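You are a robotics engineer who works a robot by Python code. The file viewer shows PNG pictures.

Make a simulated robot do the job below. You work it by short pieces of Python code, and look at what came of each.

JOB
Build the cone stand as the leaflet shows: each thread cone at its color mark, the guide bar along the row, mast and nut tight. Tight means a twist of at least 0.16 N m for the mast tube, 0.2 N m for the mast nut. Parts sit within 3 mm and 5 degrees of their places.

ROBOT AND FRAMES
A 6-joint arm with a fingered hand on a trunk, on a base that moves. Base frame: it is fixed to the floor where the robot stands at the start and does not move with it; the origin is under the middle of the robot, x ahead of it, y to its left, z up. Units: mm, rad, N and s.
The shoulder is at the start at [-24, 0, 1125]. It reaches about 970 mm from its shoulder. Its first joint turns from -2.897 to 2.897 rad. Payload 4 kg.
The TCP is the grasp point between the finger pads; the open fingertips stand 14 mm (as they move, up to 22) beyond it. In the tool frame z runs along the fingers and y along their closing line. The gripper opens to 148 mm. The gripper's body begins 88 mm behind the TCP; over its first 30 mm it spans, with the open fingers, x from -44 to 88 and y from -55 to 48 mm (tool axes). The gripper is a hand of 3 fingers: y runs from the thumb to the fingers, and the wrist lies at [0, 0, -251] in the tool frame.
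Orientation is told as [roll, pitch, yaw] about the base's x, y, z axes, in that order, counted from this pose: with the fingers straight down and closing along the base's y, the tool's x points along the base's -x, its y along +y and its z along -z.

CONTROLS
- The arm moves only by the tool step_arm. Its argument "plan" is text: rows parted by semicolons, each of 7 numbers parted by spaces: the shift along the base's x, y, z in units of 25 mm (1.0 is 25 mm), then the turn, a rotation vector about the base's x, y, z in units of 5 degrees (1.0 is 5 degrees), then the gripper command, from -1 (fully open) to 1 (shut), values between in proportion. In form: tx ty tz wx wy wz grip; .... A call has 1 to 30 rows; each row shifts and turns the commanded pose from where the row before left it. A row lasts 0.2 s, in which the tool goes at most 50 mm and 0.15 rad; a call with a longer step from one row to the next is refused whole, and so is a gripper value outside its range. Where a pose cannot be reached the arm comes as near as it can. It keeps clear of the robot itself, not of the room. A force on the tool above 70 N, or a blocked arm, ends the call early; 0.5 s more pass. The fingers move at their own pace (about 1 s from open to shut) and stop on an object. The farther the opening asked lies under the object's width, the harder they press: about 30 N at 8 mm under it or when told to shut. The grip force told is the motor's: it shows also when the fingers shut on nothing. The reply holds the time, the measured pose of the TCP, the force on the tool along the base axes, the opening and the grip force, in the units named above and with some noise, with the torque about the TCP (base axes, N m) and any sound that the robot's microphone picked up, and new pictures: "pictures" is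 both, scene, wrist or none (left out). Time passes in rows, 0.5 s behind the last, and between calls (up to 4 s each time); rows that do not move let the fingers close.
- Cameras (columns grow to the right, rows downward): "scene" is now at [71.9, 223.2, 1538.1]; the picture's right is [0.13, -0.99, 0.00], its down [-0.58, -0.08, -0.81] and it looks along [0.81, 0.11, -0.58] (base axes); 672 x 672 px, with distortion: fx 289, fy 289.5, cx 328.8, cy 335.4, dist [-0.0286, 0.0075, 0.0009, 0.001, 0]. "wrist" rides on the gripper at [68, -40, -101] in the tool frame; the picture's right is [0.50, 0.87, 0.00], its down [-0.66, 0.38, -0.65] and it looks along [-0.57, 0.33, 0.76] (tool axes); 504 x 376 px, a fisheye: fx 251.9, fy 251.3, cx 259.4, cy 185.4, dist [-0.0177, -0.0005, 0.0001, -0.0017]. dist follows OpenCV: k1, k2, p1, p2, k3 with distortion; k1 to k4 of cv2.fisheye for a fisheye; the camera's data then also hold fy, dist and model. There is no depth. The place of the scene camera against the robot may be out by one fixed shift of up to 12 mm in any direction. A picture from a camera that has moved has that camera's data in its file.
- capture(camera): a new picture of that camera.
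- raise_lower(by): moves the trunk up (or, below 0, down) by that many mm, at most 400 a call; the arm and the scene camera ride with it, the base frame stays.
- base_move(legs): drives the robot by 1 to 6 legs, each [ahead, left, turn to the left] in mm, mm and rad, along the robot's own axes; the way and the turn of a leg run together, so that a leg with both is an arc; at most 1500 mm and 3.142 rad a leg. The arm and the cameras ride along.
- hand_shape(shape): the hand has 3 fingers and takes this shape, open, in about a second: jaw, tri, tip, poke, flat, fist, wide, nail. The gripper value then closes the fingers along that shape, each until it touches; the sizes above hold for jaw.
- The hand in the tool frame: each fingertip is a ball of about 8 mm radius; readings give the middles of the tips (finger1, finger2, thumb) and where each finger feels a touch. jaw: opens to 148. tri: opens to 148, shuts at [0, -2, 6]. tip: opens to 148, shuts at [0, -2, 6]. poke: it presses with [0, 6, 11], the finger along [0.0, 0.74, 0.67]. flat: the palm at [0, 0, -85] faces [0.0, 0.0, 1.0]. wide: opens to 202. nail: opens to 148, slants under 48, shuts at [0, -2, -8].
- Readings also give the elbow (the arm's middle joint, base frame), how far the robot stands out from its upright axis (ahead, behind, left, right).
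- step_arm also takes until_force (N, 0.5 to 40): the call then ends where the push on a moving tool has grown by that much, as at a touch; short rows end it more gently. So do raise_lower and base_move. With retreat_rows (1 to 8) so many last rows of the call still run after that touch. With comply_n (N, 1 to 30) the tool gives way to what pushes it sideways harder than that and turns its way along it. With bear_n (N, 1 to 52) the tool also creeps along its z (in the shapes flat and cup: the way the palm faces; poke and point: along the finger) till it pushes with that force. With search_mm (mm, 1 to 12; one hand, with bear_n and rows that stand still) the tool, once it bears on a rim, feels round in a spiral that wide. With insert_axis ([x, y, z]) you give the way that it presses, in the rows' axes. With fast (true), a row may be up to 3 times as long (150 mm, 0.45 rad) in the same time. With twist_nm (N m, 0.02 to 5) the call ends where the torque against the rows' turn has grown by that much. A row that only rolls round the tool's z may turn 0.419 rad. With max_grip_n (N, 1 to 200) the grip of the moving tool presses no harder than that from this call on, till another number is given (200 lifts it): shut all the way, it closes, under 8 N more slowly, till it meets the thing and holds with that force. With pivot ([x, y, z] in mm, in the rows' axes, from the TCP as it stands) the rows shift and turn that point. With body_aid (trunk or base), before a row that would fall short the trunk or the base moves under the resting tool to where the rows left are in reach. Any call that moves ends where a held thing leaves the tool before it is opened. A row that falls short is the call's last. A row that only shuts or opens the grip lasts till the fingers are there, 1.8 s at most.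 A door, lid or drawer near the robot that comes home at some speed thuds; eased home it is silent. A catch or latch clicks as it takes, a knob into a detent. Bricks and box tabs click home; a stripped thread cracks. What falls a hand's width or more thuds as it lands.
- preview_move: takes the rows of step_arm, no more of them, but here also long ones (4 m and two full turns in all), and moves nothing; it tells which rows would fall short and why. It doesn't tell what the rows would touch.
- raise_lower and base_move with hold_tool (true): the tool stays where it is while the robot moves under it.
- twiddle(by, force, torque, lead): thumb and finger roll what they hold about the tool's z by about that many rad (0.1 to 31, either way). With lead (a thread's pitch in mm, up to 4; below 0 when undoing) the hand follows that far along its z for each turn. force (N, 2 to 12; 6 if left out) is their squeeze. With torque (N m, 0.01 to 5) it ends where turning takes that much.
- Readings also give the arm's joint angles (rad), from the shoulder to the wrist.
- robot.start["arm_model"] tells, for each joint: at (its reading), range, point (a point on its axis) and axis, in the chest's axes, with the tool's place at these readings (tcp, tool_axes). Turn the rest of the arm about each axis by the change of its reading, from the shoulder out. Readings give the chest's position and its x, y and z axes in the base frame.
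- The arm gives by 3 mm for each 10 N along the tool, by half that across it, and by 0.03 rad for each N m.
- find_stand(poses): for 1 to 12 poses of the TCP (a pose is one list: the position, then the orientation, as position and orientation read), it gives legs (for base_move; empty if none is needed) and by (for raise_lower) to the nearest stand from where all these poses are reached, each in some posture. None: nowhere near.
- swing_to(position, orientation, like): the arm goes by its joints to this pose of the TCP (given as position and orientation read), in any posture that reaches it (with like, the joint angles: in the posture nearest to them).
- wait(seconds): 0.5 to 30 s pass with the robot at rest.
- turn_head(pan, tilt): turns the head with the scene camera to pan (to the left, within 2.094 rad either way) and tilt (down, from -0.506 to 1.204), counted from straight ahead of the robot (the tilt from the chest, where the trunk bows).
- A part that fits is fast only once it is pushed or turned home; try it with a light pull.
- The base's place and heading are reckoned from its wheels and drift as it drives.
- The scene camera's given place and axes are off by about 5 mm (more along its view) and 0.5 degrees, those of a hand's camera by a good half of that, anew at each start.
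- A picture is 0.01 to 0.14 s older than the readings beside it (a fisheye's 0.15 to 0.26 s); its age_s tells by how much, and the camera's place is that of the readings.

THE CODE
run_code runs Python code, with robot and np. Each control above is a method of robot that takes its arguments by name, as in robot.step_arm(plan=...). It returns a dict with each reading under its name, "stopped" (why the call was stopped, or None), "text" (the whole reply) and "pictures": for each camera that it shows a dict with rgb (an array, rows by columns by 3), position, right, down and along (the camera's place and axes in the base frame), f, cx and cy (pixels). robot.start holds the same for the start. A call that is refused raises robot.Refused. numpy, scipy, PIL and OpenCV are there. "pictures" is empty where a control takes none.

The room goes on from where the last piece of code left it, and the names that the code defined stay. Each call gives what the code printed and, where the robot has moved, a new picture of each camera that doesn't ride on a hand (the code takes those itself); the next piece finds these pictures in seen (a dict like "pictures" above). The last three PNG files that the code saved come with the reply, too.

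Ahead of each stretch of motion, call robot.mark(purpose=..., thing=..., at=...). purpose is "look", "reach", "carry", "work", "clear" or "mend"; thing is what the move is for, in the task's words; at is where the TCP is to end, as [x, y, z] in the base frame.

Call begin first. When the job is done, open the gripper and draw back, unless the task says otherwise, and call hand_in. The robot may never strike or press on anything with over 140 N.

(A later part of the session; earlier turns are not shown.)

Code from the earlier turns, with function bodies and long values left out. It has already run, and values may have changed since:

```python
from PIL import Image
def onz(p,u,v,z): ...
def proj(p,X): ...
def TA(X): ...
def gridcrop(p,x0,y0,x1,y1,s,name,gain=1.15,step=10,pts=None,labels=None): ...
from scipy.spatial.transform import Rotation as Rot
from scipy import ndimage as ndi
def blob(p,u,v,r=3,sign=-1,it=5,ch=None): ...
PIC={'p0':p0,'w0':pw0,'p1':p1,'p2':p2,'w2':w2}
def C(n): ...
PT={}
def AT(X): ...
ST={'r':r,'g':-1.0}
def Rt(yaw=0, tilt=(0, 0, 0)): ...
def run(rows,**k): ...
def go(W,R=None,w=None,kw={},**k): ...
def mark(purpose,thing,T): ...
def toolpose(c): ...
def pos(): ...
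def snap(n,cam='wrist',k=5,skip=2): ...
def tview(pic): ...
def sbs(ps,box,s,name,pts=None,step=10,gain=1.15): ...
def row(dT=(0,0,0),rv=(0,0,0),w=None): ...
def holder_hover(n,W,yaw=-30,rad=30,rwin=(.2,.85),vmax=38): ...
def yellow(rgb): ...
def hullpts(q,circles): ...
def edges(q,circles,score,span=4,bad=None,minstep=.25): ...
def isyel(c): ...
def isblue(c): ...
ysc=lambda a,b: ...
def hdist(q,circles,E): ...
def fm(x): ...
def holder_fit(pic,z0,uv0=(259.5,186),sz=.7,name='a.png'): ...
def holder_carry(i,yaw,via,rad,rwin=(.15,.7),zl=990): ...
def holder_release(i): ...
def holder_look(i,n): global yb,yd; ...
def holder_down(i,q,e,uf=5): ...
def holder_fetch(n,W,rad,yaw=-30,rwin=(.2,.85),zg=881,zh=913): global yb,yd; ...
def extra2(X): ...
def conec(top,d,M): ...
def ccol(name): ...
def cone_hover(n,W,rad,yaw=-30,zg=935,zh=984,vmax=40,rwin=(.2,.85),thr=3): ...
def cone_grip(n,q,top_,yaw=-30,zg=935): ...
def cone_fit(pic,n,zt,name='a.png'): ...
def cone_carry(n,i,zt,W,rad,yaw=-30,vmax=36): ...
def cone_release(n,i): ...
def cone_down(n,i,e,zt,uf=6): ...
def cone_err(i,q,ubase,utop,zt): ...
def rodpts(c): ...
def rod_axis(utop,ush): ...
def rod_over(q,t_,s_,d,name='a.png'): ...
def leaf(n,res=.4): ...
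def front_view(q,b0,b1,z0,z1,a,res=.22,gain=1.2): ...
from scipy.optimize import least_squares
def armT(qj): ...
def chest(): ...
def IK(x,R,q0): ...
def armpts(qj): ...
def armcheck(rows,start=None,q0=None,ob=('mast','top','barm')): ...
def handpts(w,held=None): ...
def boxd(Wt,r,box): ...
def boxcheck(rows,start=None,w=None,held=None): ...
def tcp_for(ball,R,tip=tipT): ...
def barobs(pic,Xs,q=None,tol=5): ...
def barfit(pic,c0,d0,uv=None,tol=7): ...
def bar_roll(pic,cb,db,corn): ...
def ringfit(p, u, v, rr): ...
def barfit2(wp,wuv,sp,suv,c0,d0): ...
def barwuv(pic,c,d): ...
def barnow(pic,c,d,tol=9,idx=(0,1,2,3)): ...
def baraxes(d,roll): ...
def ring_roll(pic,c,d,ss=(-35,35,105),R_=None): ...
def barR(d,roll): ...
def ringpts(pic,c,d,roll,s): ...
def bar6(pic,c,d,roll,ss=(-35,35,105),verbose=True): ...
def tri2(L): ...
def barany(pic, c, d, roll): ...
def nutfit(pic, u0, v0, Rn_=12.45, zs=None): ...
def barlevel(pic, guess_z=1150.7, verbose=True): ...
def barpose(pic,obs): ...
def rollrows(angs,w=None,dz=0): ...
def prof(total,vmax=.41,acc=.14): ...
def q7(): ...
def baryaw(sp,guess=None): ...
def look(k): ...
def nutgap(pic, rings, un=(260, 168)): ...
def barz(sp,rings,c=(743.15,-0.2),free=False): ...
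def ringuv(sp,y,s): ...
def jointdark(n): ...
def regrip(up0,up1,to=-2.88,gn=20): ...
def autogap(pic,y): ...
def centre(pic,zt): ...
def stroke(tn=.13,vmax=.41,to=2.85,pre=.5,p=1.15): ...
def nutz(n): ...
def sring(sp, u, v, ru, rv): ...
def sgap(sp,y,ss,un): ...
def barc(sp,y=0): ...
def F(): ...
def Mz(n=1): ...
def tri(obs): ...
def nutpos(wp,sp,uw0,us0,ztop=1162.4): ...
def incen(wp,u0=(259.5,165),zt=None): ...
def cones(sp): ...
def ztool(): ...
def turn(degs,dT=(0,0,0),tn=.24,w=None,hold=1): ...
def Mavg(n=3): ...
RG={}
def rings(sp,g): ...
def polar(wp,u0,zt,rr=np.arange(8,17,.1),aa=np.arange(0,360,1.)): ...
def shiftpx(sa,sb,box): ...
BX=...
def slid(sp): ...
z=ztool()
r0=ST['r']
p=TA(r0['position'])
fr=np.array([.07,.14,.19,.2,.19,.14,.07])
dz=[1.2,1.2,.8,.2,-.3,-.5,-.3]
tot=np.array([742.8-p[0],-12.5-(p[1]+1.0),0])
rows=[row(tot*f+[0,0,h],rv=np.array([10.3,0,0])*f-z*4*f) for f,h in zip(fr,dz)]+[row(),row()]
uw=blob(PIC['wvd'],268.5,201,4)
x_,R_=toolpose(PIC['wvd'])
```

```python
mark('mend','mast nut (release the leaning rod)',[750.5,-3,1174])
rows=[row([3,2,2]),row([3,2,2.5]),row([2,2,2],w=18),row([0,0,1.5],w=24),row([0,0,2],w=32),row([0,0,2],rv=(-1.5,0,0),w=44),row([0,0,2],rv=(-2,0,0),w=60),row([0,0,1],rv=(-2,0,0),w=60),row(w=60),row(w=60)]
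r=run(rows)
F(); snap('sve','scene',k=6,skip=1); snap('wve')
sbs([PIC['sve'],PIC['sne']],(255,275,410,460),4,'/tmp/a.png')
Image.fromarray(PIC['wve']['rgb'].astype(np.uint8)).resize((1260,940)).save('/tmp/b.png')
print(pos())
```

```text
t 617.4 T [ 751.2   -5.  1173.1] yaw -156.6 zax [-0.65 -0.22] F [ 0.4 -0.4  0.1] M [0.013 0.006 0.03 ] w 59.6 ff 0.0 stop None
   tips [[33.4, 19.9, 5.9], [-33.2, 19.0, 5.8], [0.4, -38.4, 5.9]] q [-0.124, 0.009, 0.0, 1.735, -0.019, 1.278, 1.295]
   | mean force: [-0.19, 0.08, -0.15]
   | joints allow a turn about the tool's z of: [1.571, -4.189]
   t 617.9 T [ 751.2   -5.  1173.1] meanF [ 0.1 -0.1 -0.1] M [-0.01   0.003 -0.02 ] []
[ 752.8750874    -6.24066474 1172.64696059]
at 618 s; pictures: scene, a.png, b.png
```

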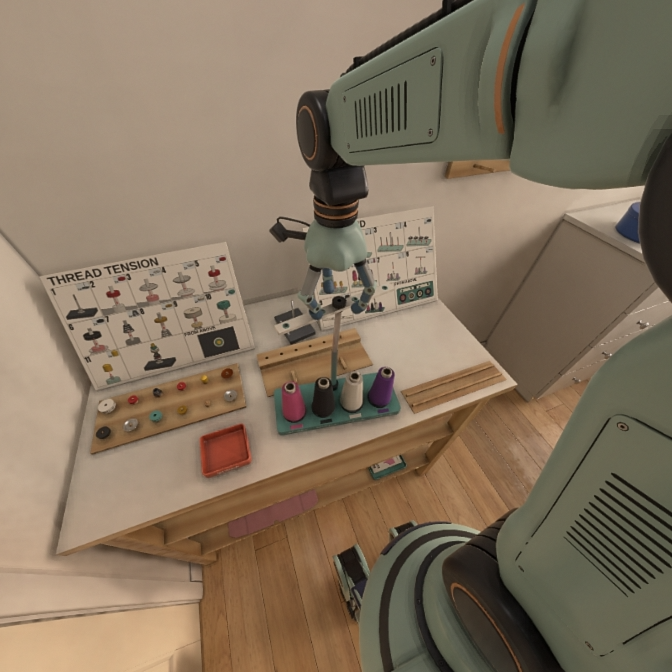

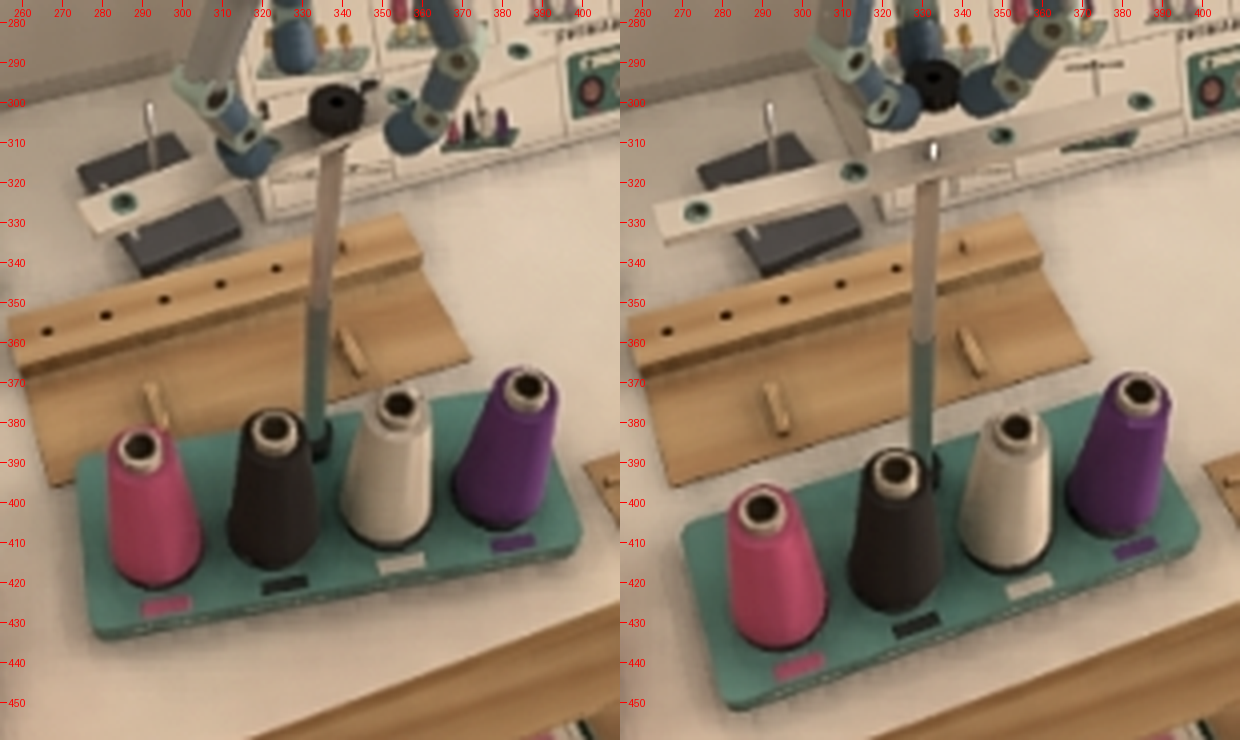

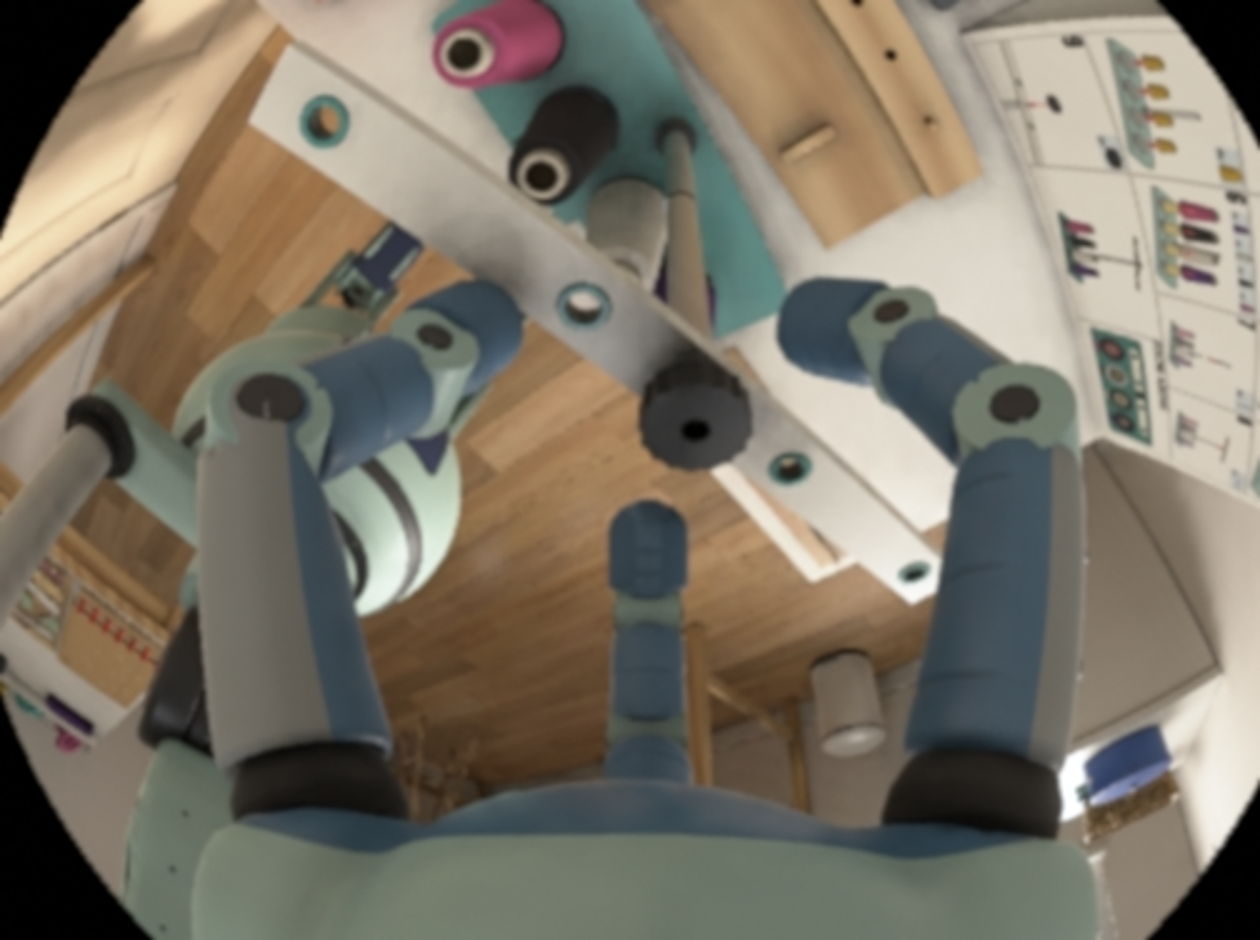

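```python
for s0,w0 in [((289.3,386),(185.5,21.5)),((323,381.7),(216,70))]:
    print(tri([(C('sve'),blob(PIC['sve'],*s0,3.5)),(C('wve'),blob(PIC['wve'],*w0,7))]))
for sp,L in [('sne',[(290.74,401.53),(323.95,392.13),(353.9,381.54),(384.42,372.37)]),('sve',[(289.3,386),(323,381.7),(354.2,375.5),(386.5,371)])]:
    P_=np.array([TA(onz(C(sp),*blob(PIC[sp],*b,3.5),984.6)) for b in L]); d=P_[0]-P_[-1]; print(sp,P_.round(1)[:,:2].tolist(),'row az',np.degrees(np.arctan2(d[1],d[0])).round(2),'len',np.linalg.norm(d).round(1),'centre',P_.mean(0).round(1))
print('joint',tri([(C('sve'),(334.3,351.3)),(C('wve'),(272.5,78.5))]))
print('nut',tri([(C('sve'),blob(PIC['sve'],338.7,300,1.8)),(C('wve'),blob(PIC['wve'],278,172,5))]))
for s0,w0 in [((285.3,325),(129.5,48)),((354,298.7),(316,187)),((384,287),(365.5,229))]:
    print('ring',tri([(C('sve'),blob(PIC['sve'],*s0,3.2)),(C('wve'),ringfit(PIC['wve'],*w0,10 if w0[0]<350 else 6))]))
print({k:tuple(float(x) for x in shiftpx('sve','sne',b)) for k,b in {'tray':BX['tray'],'rackL':(256,345,300,372),'rackRight':(345,328,375,366),'barrack':BX['rackR']}.items()})
sbs([PIC['sve'],PIC['sne']],(255,360,335,455),7,'/tmp/a.png')
gridcrop(PIC['wve'],170,0,350,150,6,'/tmp/b.png')
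```

```text
(array([725.36493106,  97.17497281, 986.76018446]), [array([-0.15,  0.01]), array([0.13, 0.21])])
(array([712.86080058,  28.05386062, 986.53912387]), [array([-0.15,  0.04]), array([0.14, 0.22])])
sne [[691.5, 105.4], [689.9, 34.8], [693.0, -33.5], [691.9, -105.7]] row az 90.12 len 211.0 centre [691.6   0.2 984.6]
sve [[726.6, 96.7], [714.0, 27.3], [705.8, -40.6], [693.5, -111.6]] row az 80.97 len 210.9 centre [710.   -7.  984.6]
joint (array([ 762.16202008,  -13.89467265, 1012.42849213]), [array([-0.38,  0.16]), array([0.46, 0.7 ])])
nut (array([ 756.26246004,  -17.42536637, 1164.25139437]), [array([-0.02,  0.02]), array([0.06, 0.07])])
ring (array([ 738.31942777,   85.02928556, 1153.41924343]), [array([-0.09, -0.  ]), array([0.15, 0.23])])
ring (array([ 763.2403388 ,  -54.45465711, 1148.23021109]), [array([ 0.03, -0.03]), array([-0.07, -0.09])])
ring (array([ 777.10892801, -120.54364749, 1149.88657998]), [array([ 0.01, -0.01]), array([-0.02, -0.03])])
{'tray': (-0.07, -0.08), 'rackL': (0.01, -0.02), 'rackRight': (-0.01, -0.01), 'barrack': (-0.02, -0.04)}
at 618 s; pictures: a.png, b.png
```

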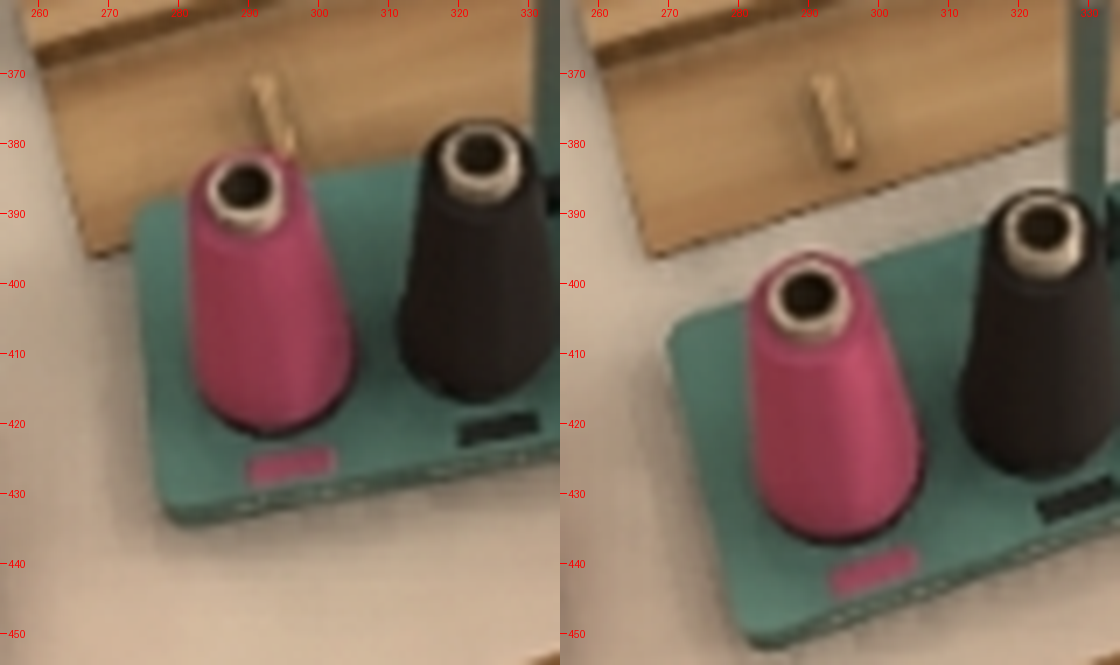

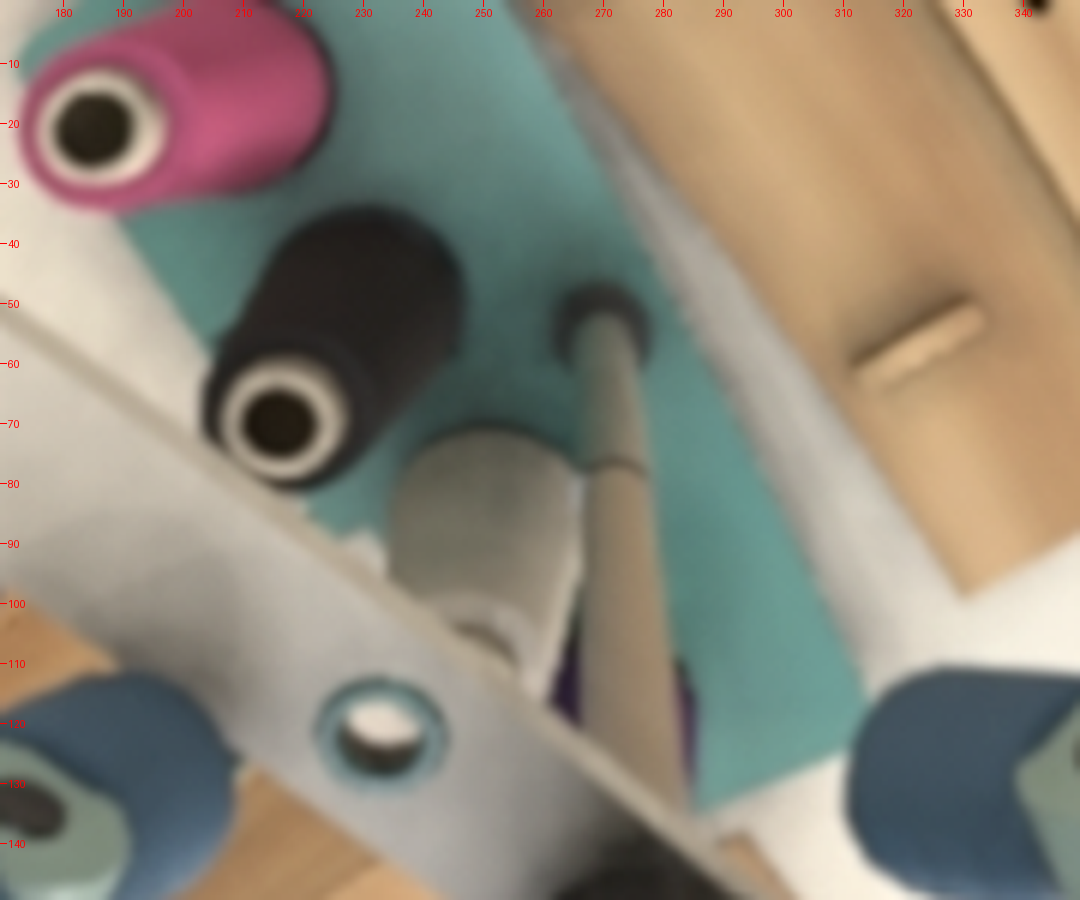

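```python
print({k:TA(v).round(1).tolist() for k,v in PT.items()})
zp_=TA(PT['m1'])[2]
old=[((299.2,441.5),zp_,(284,434,316,449)),((329.2,430.5),zp_,(320,425,339,436)),((357.5,420.5),zp_,(349,415.5,367,426)),((383.5,411.3),zp_,(376,406,392,417))]
def markc(sp,u,v):
    a=PIC[sp]['rgb'].astype(float); x0,y0=int(u)-9,int(v)-5; c=a[y0:y0+11,x0:x0+19]; 
    ref=a[int(round(v)),int(round(u))]; bg=np.median(np.vstack([c[:,0],c[:,-1]]),0); d=ref-bg; w=np.clip(((c-bg)@d)/(d@d)-.35,0,.5)
    lab_,n_=ndi.label(w>0); k=lab_[int(round(v))-y0,int(round(u))-x0]; w=w*(lab_==k); Y,X=np.mgrid[y0:y0+11,x0:x0+19]; return (w*X).sum()/w.sum(),(w*Y).sum()/w.sum()
mo=[markc('sne',*o[0]) for o in old]; mn=[markc('sve',*u) for u in [(295.7,425.5),(325.3,420.3),(354.3,415.2),(382.5,410.2)]]
print(np.round(mo,1).tolist(),np.round(mn,1).tolist())
Xo=[TA(onz(C('sne'),*u,zp_)) for u in mo]; Xn=[TA(onz(C('sve'),*u,zp_)) for u in mn]
print(np.round(Xo,1).tolist()); print(np.round(Xn,1).tolist())
co=[blob(PIC['sne'],*b,3.5) for b in [(290.74,401.53),(323.95,392.13),(353.9,381.54),(384.42,372.37)]]; cn_=[blob(PIC['sve'],*b,3.5) for b in [(289.3,386),(323,381.7),(354.2,375.5),(386.5,371)]]
X3=np.array(Xo+[TA(onz(C('sne'),*u,984.6)) for u in co]+[[743.6,1.4,1015.3]]); U=np.array(mn+cn_+[(334.3,351.3)])
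c0_=np.array([710,0,zp_])
def mv(v,X): return (X-c0_)@Rot.from_rotvec(v[3:6]).as_matrix().T+c0_+v[:3]
s=least_squares(lambda v:(proj(C('sve'),[AT(x) for x in mv(v,X3)])-U).ravel(),np.zeros(6)); print(s.x[:3].round(1),np.degrees(s.x[3:]).round(2),s.fun.round(1))
s2=least_squares(lambda v:(proj(C('sve'),[AT(x) for x in mv(np.array([v[0],v[1],0,0,0,v[2]]),X3)])-U).ravel(),np.zeros(3)); print(s2.x[:2].round(1),np.degrees(s2.x[2]).round(2),s2.fun.round(1))
V3=np.array([s2.x[0],s2.x[1],0,0,0,s2.x[2]]); print('mast axis now',mv(V3,np.array([[743.4,1.2,1162.4]])).round(1))
for n_,uv,z_ in [('rack front left corner',(267.5,396.3),850),('rack front right',(372.5,364),850),('plate back left (old)',(269.5,406),zp_)]: print(n_,TA(onz(C('sne'),*uv,z_)).round(1))
print('plate back left now',TA(onz(C('sve'),273,388.5,zp_)).round(1))
```

```text
{'bar': [861.7, 10.4, 858.4], 'black': [839.9, -210.8, 959.6], 'd1': [668.8, -215.6, 864.7], 'd2': [669.5, -287.6, 864.8], 'd3': [670.0, -359.6, 864.7], 'd4': [671.0, -432.1, 864.7], 'e1': [860.9, 115.3, 859.0], 'e2': [861.4, 45.4, 858.9], 'e3': [862.0, -24.7, 858.6], 'e4': [862.6, -94.7, 858.6], 'h1': [691.3, 106.3, 868.6], 'h2': [691.9, 36.3, 868.5], 'h3': [692.5, -33.7, 868.7], 'h4': [693.1, -103.6, 868.6], 'nut': [912.5, -128.0, 881.3], 'pb1': [910.5, 127.4, 870.4], 'pb2': [910.9, 85.5, 870.4], 'pb3': [911.3, 43.5, 870.4], 'pb4': [911.7, 1.6, 870.4], 'pin1': [911.2, 126.9, 940.8], 'pin2': [910.5, 85.4, 940.7], 'pin3': [911.4, 43.5, 940.8], 'pink': [893.4, -399.7, 959.6], 'purple': [832.8, -309.3, 959.6], 'rodtip': [911.5, -40.3, 1005.2], 'tube': [912.4, -91.7, 1017.6], 'y1': [731.8, -208.8, 890.3], 'y2': [758.6, -371.6, 890.4], 'y3': [755.9, -439.9, 890.4], 'y4': [910.3, -216.0, 890.3], 'collar': [912.7, -92.5, 879.4], 'stud': [744.1, 2.1, 880.7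], 'pin4': [912.0, 1.7, 940.8], 'mtop': [744.4, 2.0, 1018.8], 'mcol': [744.1, 2.1, 883.7], 'm1': [654.7, 106.0, 868.6], 'm2': [655.3, 36.0, 868.6], 'm3': [655.9, -34.0, 868.6], 'm4': [656.5, -104.0, 868.6], 'bc1': [635.6, -180.0, 849.6], 'bc2': [702.2, -178.3, 850.2], 'y1old': [764.4, -248.9, 890.5], 'white': [691.1, 506.5, 959.6], 'mstud': [743.9, 2.0, 1156.5], 'mcollar': [743.7, 2.0, 1144.1]}
[[299.5, 441.3], [328.6, 430.8], [357.1, 421.1], [380.7, 409.3]] [[295.9, 426.2], [325.8, 420.7], [355.1, 415.5], [380.6, 408.1]]
[[654.5, 104.8, 868.6], [655.8, 35.4, 868.6], [655.7, -35.4, 868.6], [664.3, -101.2, 868.6]]
[[691.1, 102.8, 868.6], [681.0, 33.2, 868.6], [670.4, -36.5, 868.6], [667.4, -102.2, 868.6]]
[ 19.5 -10.1  -0.4] [ 0.15 -0.57 -9.12] [ 0.3 -0.  -0.2  0.  -0.   0.3 -0.  -0.2  0.   0.   0.   0.1 -0.1  0.  -0.   0.2 -0.1 -0.4]
[ 18.4 -10.1] -9.27 [ 0.3  0.2 -0.1  0.2  0.1  0.5  0.2  0.1 -0.1 -0.2 -0.1 -0.1 -0.1 -0.2 -0.  -0.  -0.2 -0.6]
mast axis now [[ 761.6  -14.3 1162.4]]
rack front left corner [801.1 149.3 850. ]
rack front right [ 804.2 -148.   850. ]
plate back left (old) [761.9 149.7 868.6]
plate back left now [807.1 131.  868.6]
at 618 s; pictures: none, as the robot has not moved
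```

```python
mark('reach','mast nut',[756.8,-18.2,1168.5])
r=go([[756.6,-18.2,1168.6]],Rt(-183,(1.56,-1.6,0)),w=34,n=6,hold=2,gwin=(.3,1))
F(); snap('wvf'); d=incen('wvf')
gridcrop(PIC['wvf'],190,90,330,230,6,'/tmp/a.png')
```

```text
t 620.0 T [ 754.3  -16.1 1168.3] yaw -183.3 zax [1.59 1.74] F [0.1 0.7 0. ] M [-0.003 -0.041  0.   ] w 33.4 ff 0.1 stop None
   tips [[23.9, 13.6, 6.0], [-24.8, 13.4, 7.9], [-0.1, -26.0, 7.3]] q [-0.073, -0.012, 0.0, 1.773, 0.021, 1.22, 1.693]
   | mean force: [0.05, 0.31, -0.36]
   | joints allow a turn about the tool's z of: [1.222, -4.712]
   t 620.5 T [ 754.3  -16.1 1168.4] meanF [-0.   0.6 -0.2] M [-0.013  0.025 -0.03 ] []
wvf hole [257.2 163.3] in tool [-1.3 -1.4  7.3] TCP [ 754.2  -18.8 1169.7] nut [ 753.2  -17.1 1162.4]
at 620 s; pictures: scene, a.png
```

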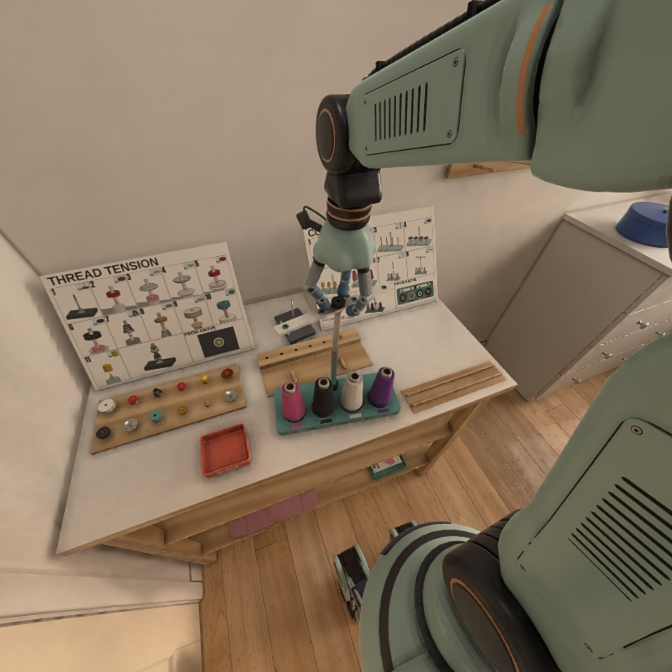

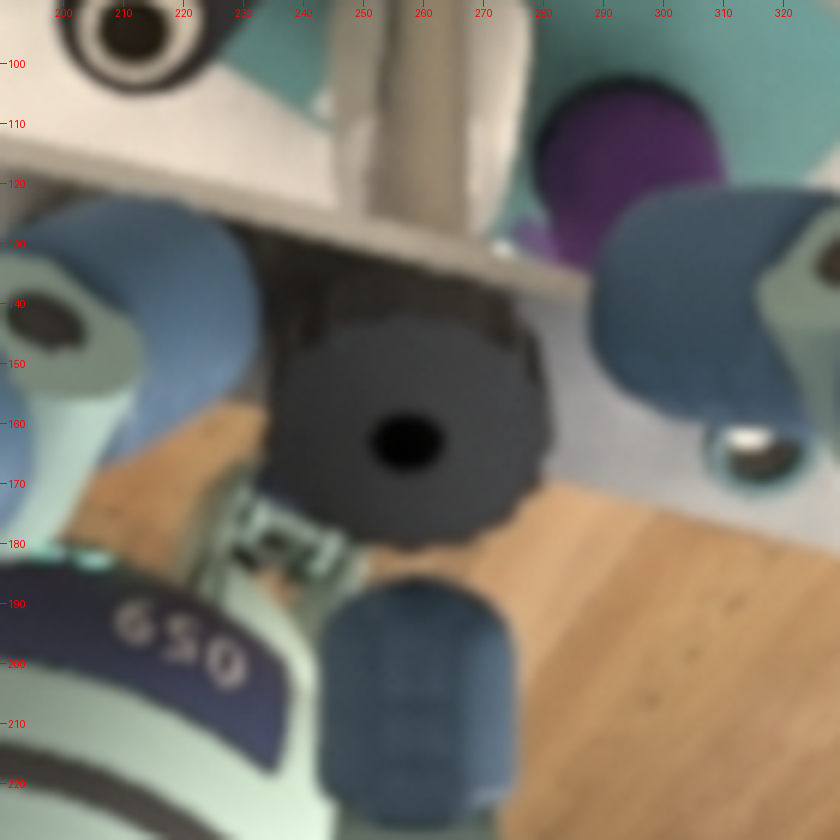

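```python
r=run([row([-.1,1.5,-1.1],w=30),row(w=25),row(w=20),row(w=16),row(w=16)])
F(); snap('wvg'); d=incen('wvg'); snap('svg','scene',k=6,skip=0)
gridcrop(PIC['wvg'],190,90,330,230,6,'/tmp/a.png')
```

```text
t 622.6 T [ 755.   -14.7 1167.4] yaw -183.2 zax [1.53 1.81] F [ 0.5  0.7 -1.7] M [ 0.037  0.051 -0.06 ] w 27.8 ff 30.0 stop None
   tips [[14.2, 8.5, 4.6], [-13.4, 8.2, 4.2], [-0.2, -18.7, 3.5]] q [-0.077, -0.012, 0.0, 1.777, 0.019, 1.216, 1.698]
   | mean force: [0.26, 0.03, -0.26]
   | touch: [[10.9, 6.6, 4.4], [-9.6, 5.4, 4.3], [-0.2, -13.4, 3.8]]
   | joints allow a turn about the tool's z of: [1.222, -4.712]
   t 623.1 T [ 755.   -14.7 1167.4] meanF [ 0.5  0.1 -2.4] M [ 0.025  0.013 -0.04 ] []
wvg hole [257.6 167.5] in tool [-2.8 -0.2  6.2] TCP [ 754.5  -15.5 1168.6] nut [ 751.9  -15.  1162.3]
at 623 s; pictures: scene, a.png
```

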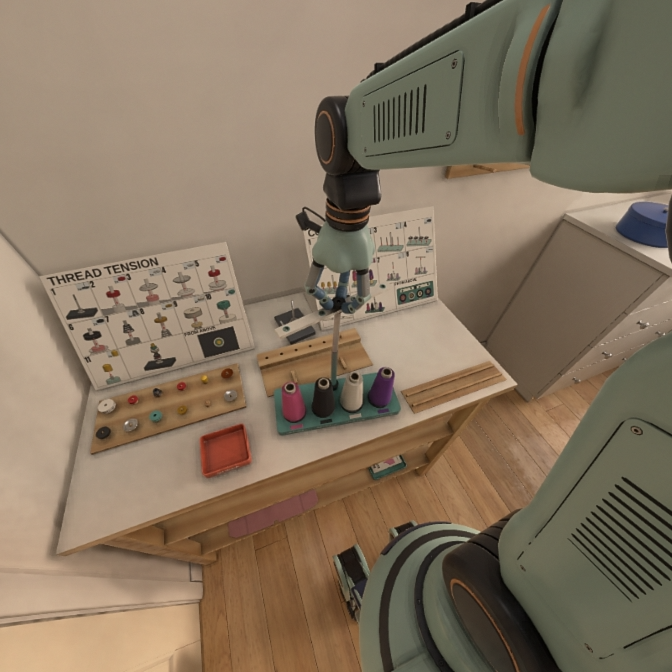

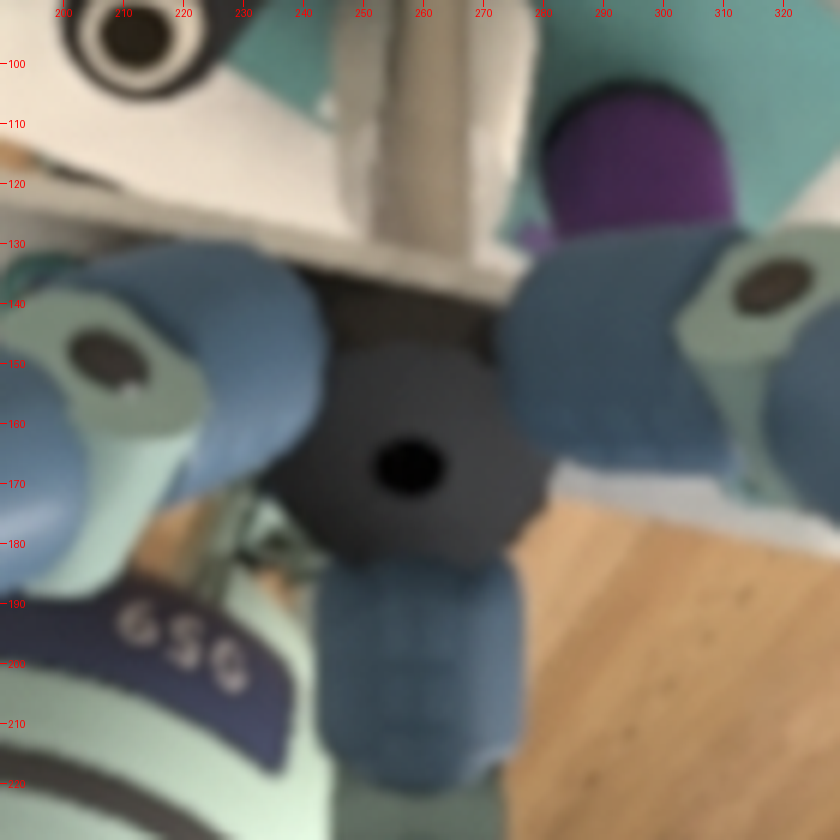

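```python
mark('work','mast nut (side load to brake the rod)',[760,-27,1165])
n=4
r=run([row(np.array([5.3,-11.5,-2.6])/n,np.array([3.1,.8,0])/n)]*n+[row()]*2,until_force=6.5)
Mavg(1); snap('wvh'); incen('wvh'); snap('svh','scene',k=6,skip=0)
BX2={'tray':BX['tray'],'rackL':(256,345,300,372),'barrack':BX['rackR'],'plateL':(272,412,310,438),'plateR':(372,400,402,420),'pinktop':(281,378,298,395),'purpletop':(378,363,395,380)}
def slid(sp): print(sp,{k:tuple(float(x) for x in shiftpx(sp,'sve',b)) for k,b in BX2.items()})
slid('svh')
sbs([PIC['svh'],PIC['sve']],(260,275,405,450),4,'/tmp/a.png')
sbs([PIC['wvh'],PIC['wvg']],(190,90,330,230),4,'/tmp/b.png')
```

```text
t 625.0 T [ 758.2  -25.9 1165.4] yaw -182.9 zax [0.93 4.82] F [0.6 1.3 2.3] M [0.032 0.    0.   ] w 28.0 ff 30.0 stop None
   tips [[14.2, 8.5, 4.6], [-13.7, 9.6, 3.5], [-0.2, -18.7, 3.5]] q [-0.01, 0.005, 0.0, 1.761, 0.087, 1.227, 1.606]
   | mean force: [-0.44, 1.13, 0.64]
   | touch: [[11.1, 6.1, 3.5], [-9.8, 6.0, 3.4], [0.1, -13.2, 4.0]]
   | joints allow a turn about the tool's z of: [1.396, -4.538]
   twist [0.01] mean 0.01 F [0.1 1.7 2. ] M [ 0.05 -0.01  0.01] tips [[15.9, 8.0, 2.5], [-14.2, 9.0, 2.5], [-0.2, -18.7, 3.5]] T [ 758.   -25.9 1165.4]
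wvh hole [257.7 168.4] in tool [-2.4 -0.4  4.8] TCP [ 759.1  -27.4 1167.2] nut [ 756.8  -26.4 1162.4]
svh {'tray': (0.01, -0.01), 'rackL': (0.04, -0.05), 'barrack': (-0.01, 0.02), 'plateL': (-0.01, -0.24), 'plateR': (0.11, -0.11), 'pinktop': (0.2, -0.46), 'purpletop': (0.01, -0.34)}
at 625 s; pictures: scene, a.png, b.png
```

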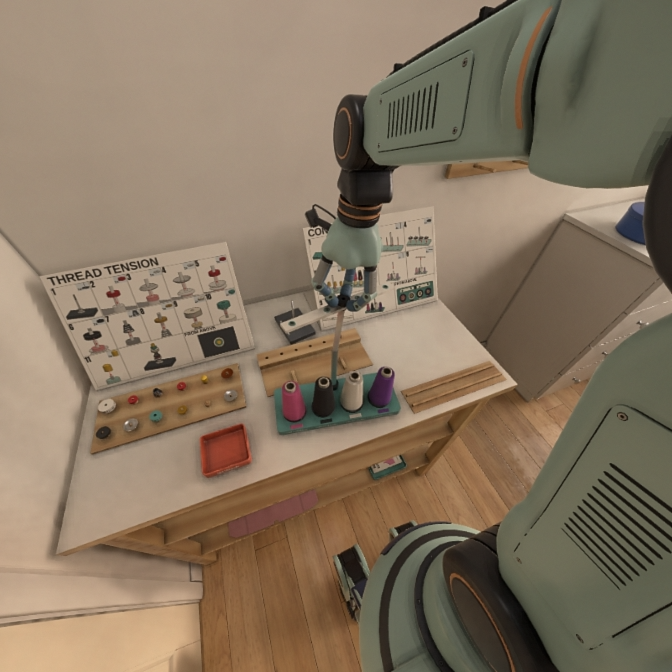

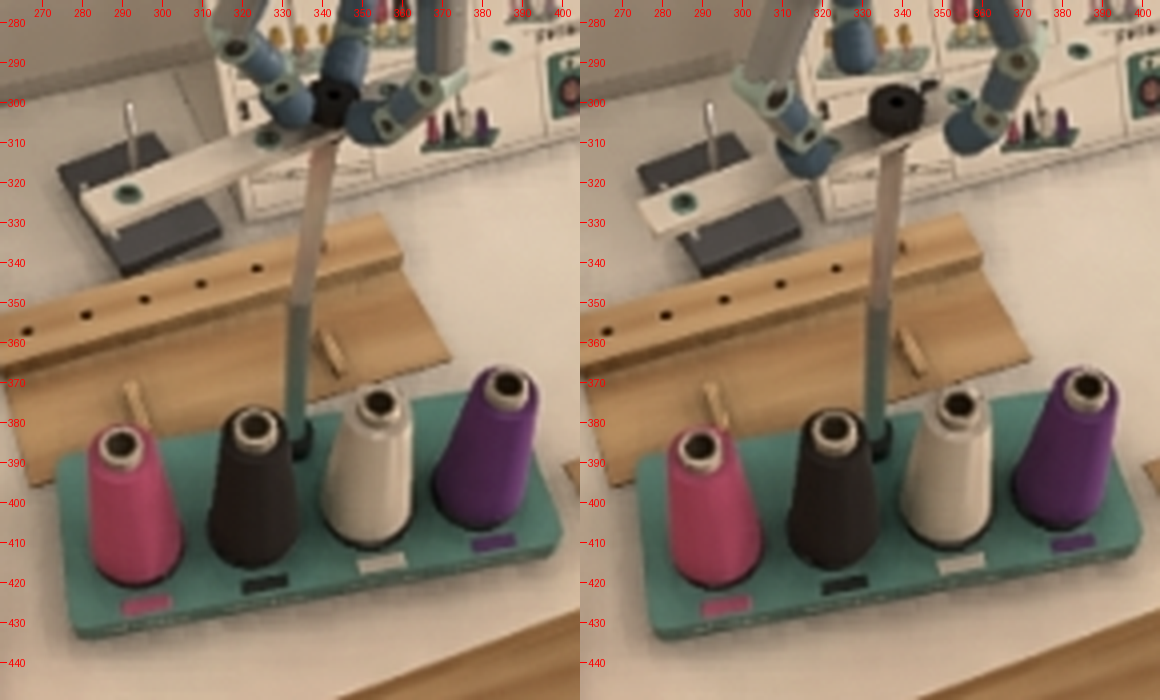

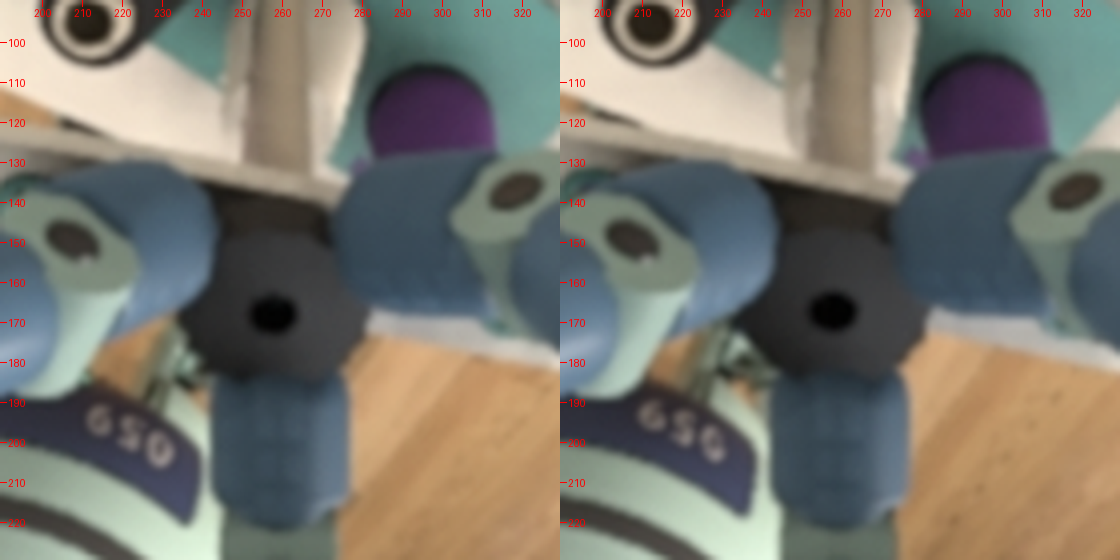

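```python
def lean(d,deg,dz=0,da=0):
    u=np.array([-.157,-.988,0]); nn=np.array([.988,-.157,0]); n=2
    return run([row((u*d+nn*da+[0,0,dz])/n,nn*deg/n)]*n+[row()]*2)
r=lean(3,1.0,-.3)
Mavg(1); snap('svi','scene',k=6,skip=0); slid('svi')
```

```text
t 626.3 T [ 758.2  -28.7 1165.3] yaw -182.8 zax [0.91 5.8 ] F [0.3 4.1 2.4] M [ 0.041 -0.003  0.01 ] w 28.4 ff 30.0 stop None
   tips [[15.9, 8.0, 2.5], [-15.0, 7.8, 2.7], [-0.2, -18.7, 3.5]] q [0.007, 0.007, 0.0, 1.763, 0.11, 1.227, 1.58]
   | mean force: [-0.17, 3.52, 2.81]
   | touch: [[11.0, 5.7, 2.7], [-11.3, 5.3, 3.1], [0.4, -13.2, 3.7]]
   | joints allow a turn about the tool's z of: [1.396, -4.538]
   twist [-0.023] mean -0.023 F [0.6 3.3 2.9] M [ 0.07  0.02 -0.02] tips [[15.9, 8.0, 2.5], [-15.0, 7.8, 2.7], [-0.2, -18.7, 3.5]] T [ 758.3  -28.8 1165.3]
svi {'tray': (0.1, -0.05), 'rackL': (0.13, -0.07), 'barrack': (0.05, 0.02), 'plateL': (0.13, -0.26), 'plateR': (0.15, -0.16), 'pinktop': (0.44, -0.71), 'purpletop': (0.24, -0.59)}
at 627 s; pictures: scene
```

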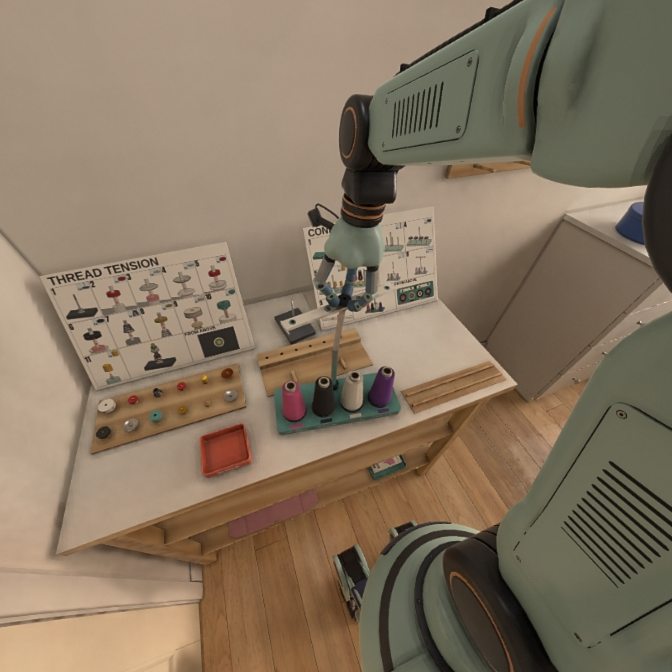

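```python
r=lean(3,.6,-.3)
Mavg(1); snap('svj','scene',k=6,skip=0); slid('svj'); snap('wvj'); incen('wvj',(257.7,168.4))
rings('svj',[(292,322),(386,287)])
f=TA(ST['r']['mean force'])
if 4.5<f[1]<9:
    mark('work','mast nut',TA(ST['r']['position']))
    r=turn([2.5]*6,tn=.14)
    Mavg(1); snap('svk','scene',k=6,skip=0); slid('svk'); rings('svk',RG['svj']); snap('wvk'); incen('wvk',(257.7,168.4))
    sbs([PIC['wvk'],PIC['wvj']],(190,90,330,230),4,'/tmp/b.png')
```

```text
t 627.7 T [ 758.6  -29.7 1165.4] yaw -183.0 zax [1.08 6.41] F [2.1 5.6 3.3] M [ 0.086 -0.027 -0.04 ] w 28.4 ff 29.9 stop None
   tips [[13.6, 7.9, 2.6], [-15.4, 6.8, 2.5], [-0.2, -18.7, 3.5]] q [0.017, 0.003, 0.0, 1.768, 0.124, 1.222, 1.564]
   | mean force: [0.15, 5.92, 3.29]
   | touch: [[11.2, 5.1, 2.6], [-10.9, 4.1, 2.6], [0.9, -13.8, 3.5]]
   | joints allow a turn about the tool's z of: [1.396, -4.538]
   twist [-0.047] mean -0.047 F [2.1 5.4 3. ] M [ 0.02 -0.03 -0.05] tips [[15.2, 7.8, 3.2], [-15.4, 6.8, 2.5], [-0.2, -18.7, 3.5]] T [ 758.6  -29.8 1165.4]
svj {'tray': (0.17, -0.03), 'rackL': (0.21, -0.09), 'barrack': (0.16, 0.04), 'plateL': (0.22, -0.32), 'plateR': (0.27, -0.18), 'pinktop': (0.55, -0.83), 'purpletop': (0.31, -0.58)}
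wvj hole [256.5 168.3] in tool [-2.4 -1.2  4.3] TCP [ 758.2  -30.4 1166.7] nut [ 756.   -28.6 1162.5]
svj rings px [[292.53, 320.75], [387.38, 287.74]]
t 630.1 T [ 757.   -29.1 1165.4] yaw -197.6 zax [1.05 6.14] F [1.6 5.  3.1] M [ 0.064 -0.062  0.12 ] w 28.0 ff 29.7 stop None
   tips [[16.0, 6.7, 2.9], [-12.7, 8.4, 3.3], [0.2, -19.7, 4.1]] q [0.016, 0.003, 0.0, 1.768, 0.119, 1.222, 1.826]
   | touch: [[11.8, 3.3, 3.8], [-9.0, 5.7, 2.7], [-0.8, -14.1, 4.6]]
   | joints allow a turn about the tool's z of: [1.047, -4.712]
   twist [0.144] mean 0.144 F [1.4 4.8 3.4] M [ 0.09 -0.06  0.14] tips [[16.3, 7.1, 2.9], [-14.1, 7.5, 2.8], [0.2, -19.7, 4.1]] T [ 757.1  -29.1 1165.4]
svk {'tray': (0.18, -0.07), 'rackL': (0.19, -0.1), 'barrack': (0.09, 0.02), 'plateL': (0.26, -0.37), 'plateR': (0.22, -0.21), 'pinktop': (0.58, -0.88), 'purpletop': (0.32, -0.73)}
svk rings px [[291.5, 318.53], [388.89, 289.04]]
wvk hole [256.7 168.2] in tool [-0.7 -2.   1.9] TCP [ 759.2  -31.5 1164.3] nut [ 759.2  -29.2 1162.6]
at 631 s; pictures: scene, b.png
```

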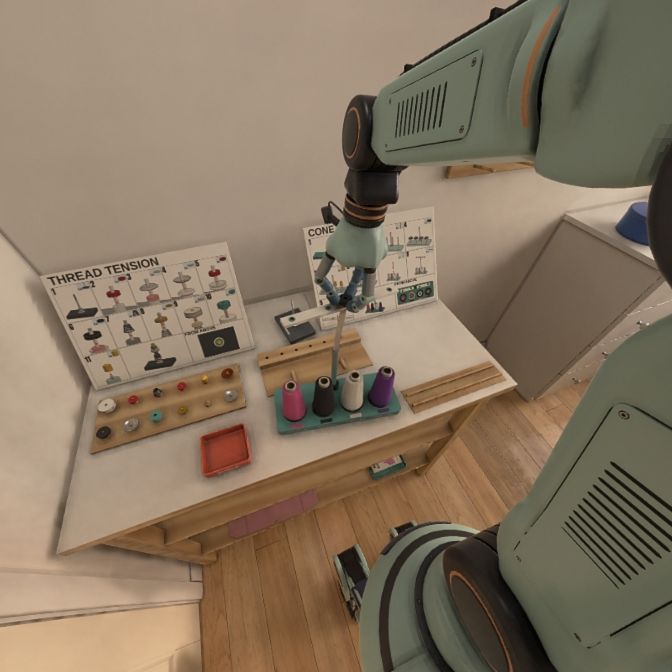

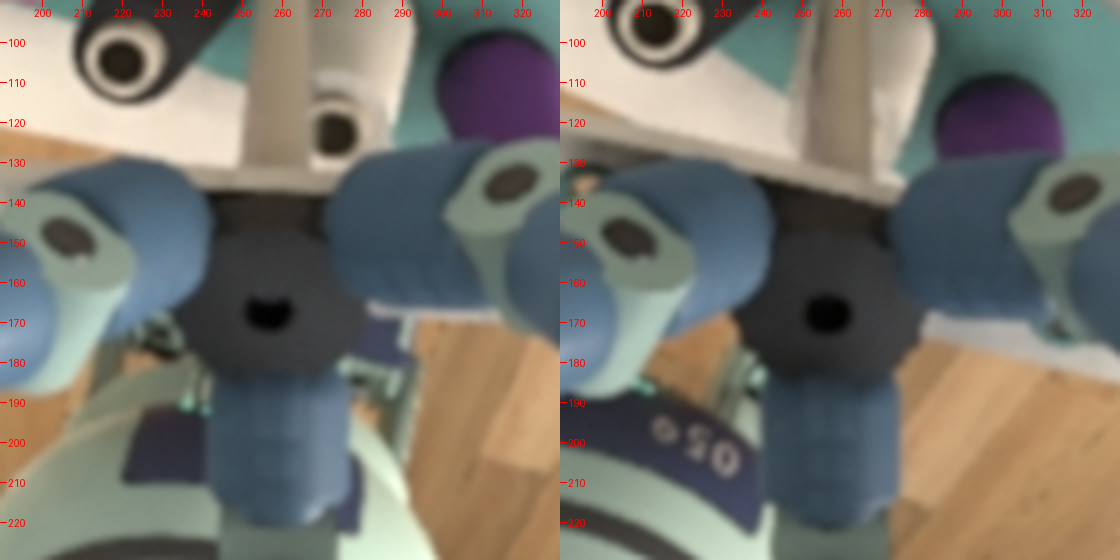

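```python
r=lean(4.5,.6,-.8,da=.5)
Mavg(1); snap('svl','scene',k=6,skip=0); slid('svl'); rings('svl',RG['svk']); snap('wvl'); incen('wvl',(256.7,168.4))
```

```text
t 631.5 T [ 758.   -31.9 1165.1] yaw -197.7 zax [1.19 7.3 ] F [ 2.6 10.3  5.2] M [ 0.133 -0.011  0.07 ] w 27.9 ff 31.0 stop None
   tips [[14.4, 7.2, 3.3], [-15.0, 6.2, 3.4], [0.1, -20.1, 4.2]] q [0.04, 0.005, 0.0, 1.768, 0.145, 1.223, 1.796]
   | mean force: [-1.23, 11.02, 5.99]
   | touch: [[9.8, 4.7, 3.4], [-10.8, 4.4, 3.2], [0.2, -15.1, 4.0]]
   | joints allow a turn about the tool's z of: [1.222, -4.712]
   twist [0.117] mean 0.117 F [ 2.2 10.3  5.4] M [ 0.11 -0.    0.12] tips [[14.4, 7.2, 3.3], [-15.0, 6.2, 3.4], [0.1, -20.1, 4.2]] T [ 757.9  -31.9 1165.1]
svl {'tray': (0.31, -0.18), 'rackL': (0.36, -0.15), 'barrack': (0.21, 0.0), 'plateL': (0.37, -0.88), 'plateR': (0.35, -0.31), 'pinktop': (0.87, -1.57), 'purpletop': (0.61, -0.87)}
svl rings px [[292.73, 317.37], [390.39, 289.54]]
wvl hole [253.7 168.4] in tool [-2.9 -2.6  3.9] TCP [ 759.1  -34.5 1166.3] nut [ 757.2  -30.7 1162.8]
at 632 s; pictures: scene
```

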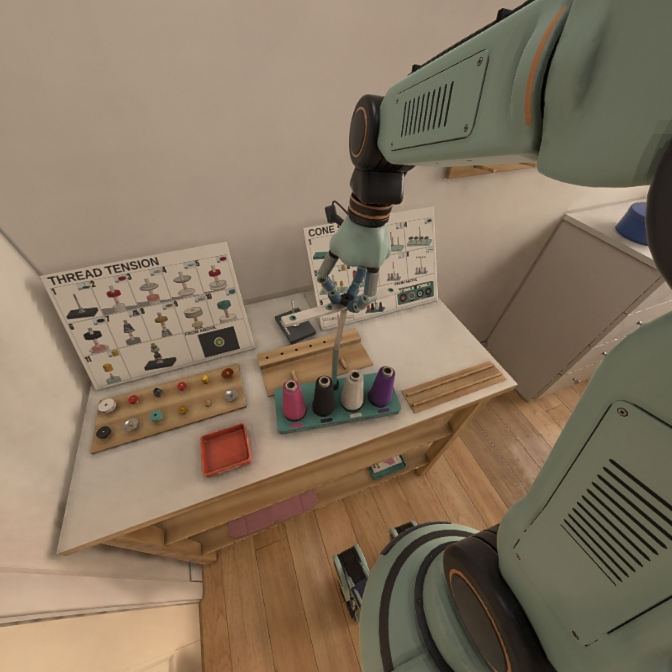

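```python
r=turn([2]*7,tn=.14)
Mavg(3); snap('svm','scene',k=6,skip=0); slid('svm'); rings('svm',RG['svl']); snap('wvm'); incen('wvm',(254,168.4))
sbs([PIC['wvm'],PIC['wvl']],(190,90,330,230),4,'/tmp/b.png')
```

```text
t 634.0 T [ 758.4  -33.9 1165.6] yaw 148.3 zax [1.07 7.26] F [3.3 7.3 2.9] M [ 0.074 -0.065  0.1  ] w 28.2 ff 30.3 stop None
   tips [[14.4, 6.8, 2.9], [-14.3, 6.6, 2.7], [-0.5, -18.6, 4.0]] q [0.04, 0.005, 0.0, 1.765, 0.14, 1.225, 2.044]
   | touch: [[11.4, 3.7, 2.6], [-10.7, 4.5, 2.9], [1.2, -15.0, 3.7]]
   | joints allow a turn about the tool's z of: [0.873, -5.061]
   twist [0.137 0.126 0.116] mean 0.126 F [3.4 7.2 3.3] M [ 0.05 -0.06  0.12] tips [[14.3, 6.5, 2.9], [-15.1, 6.9, 2.8], [-0.5, -18.6, 4.0]] T [ 758.4  -34.  1165.5]
svm {'tray': (0.2, -0.04), 'rackL': (0.28, -0.09), 'barrack': (0.21, 0.06), 'plateL': (0.4, -3.29), 'plateR': (0.41, -0.51), 'pinktop': (0.88, -4.03), 'purpletop': (0.85, -1.11)}
svm rings px [[292.23, 315.31], [392.13, 290.07]]
wvm hole [254.4 168.2] in tool [-2.2 -2.5  3.3] TCP [ 760.1  -35.3 1165.7] nut [ 759.7  -31.7 1162.8]
at 635 s; pictures: scene, b.png
```

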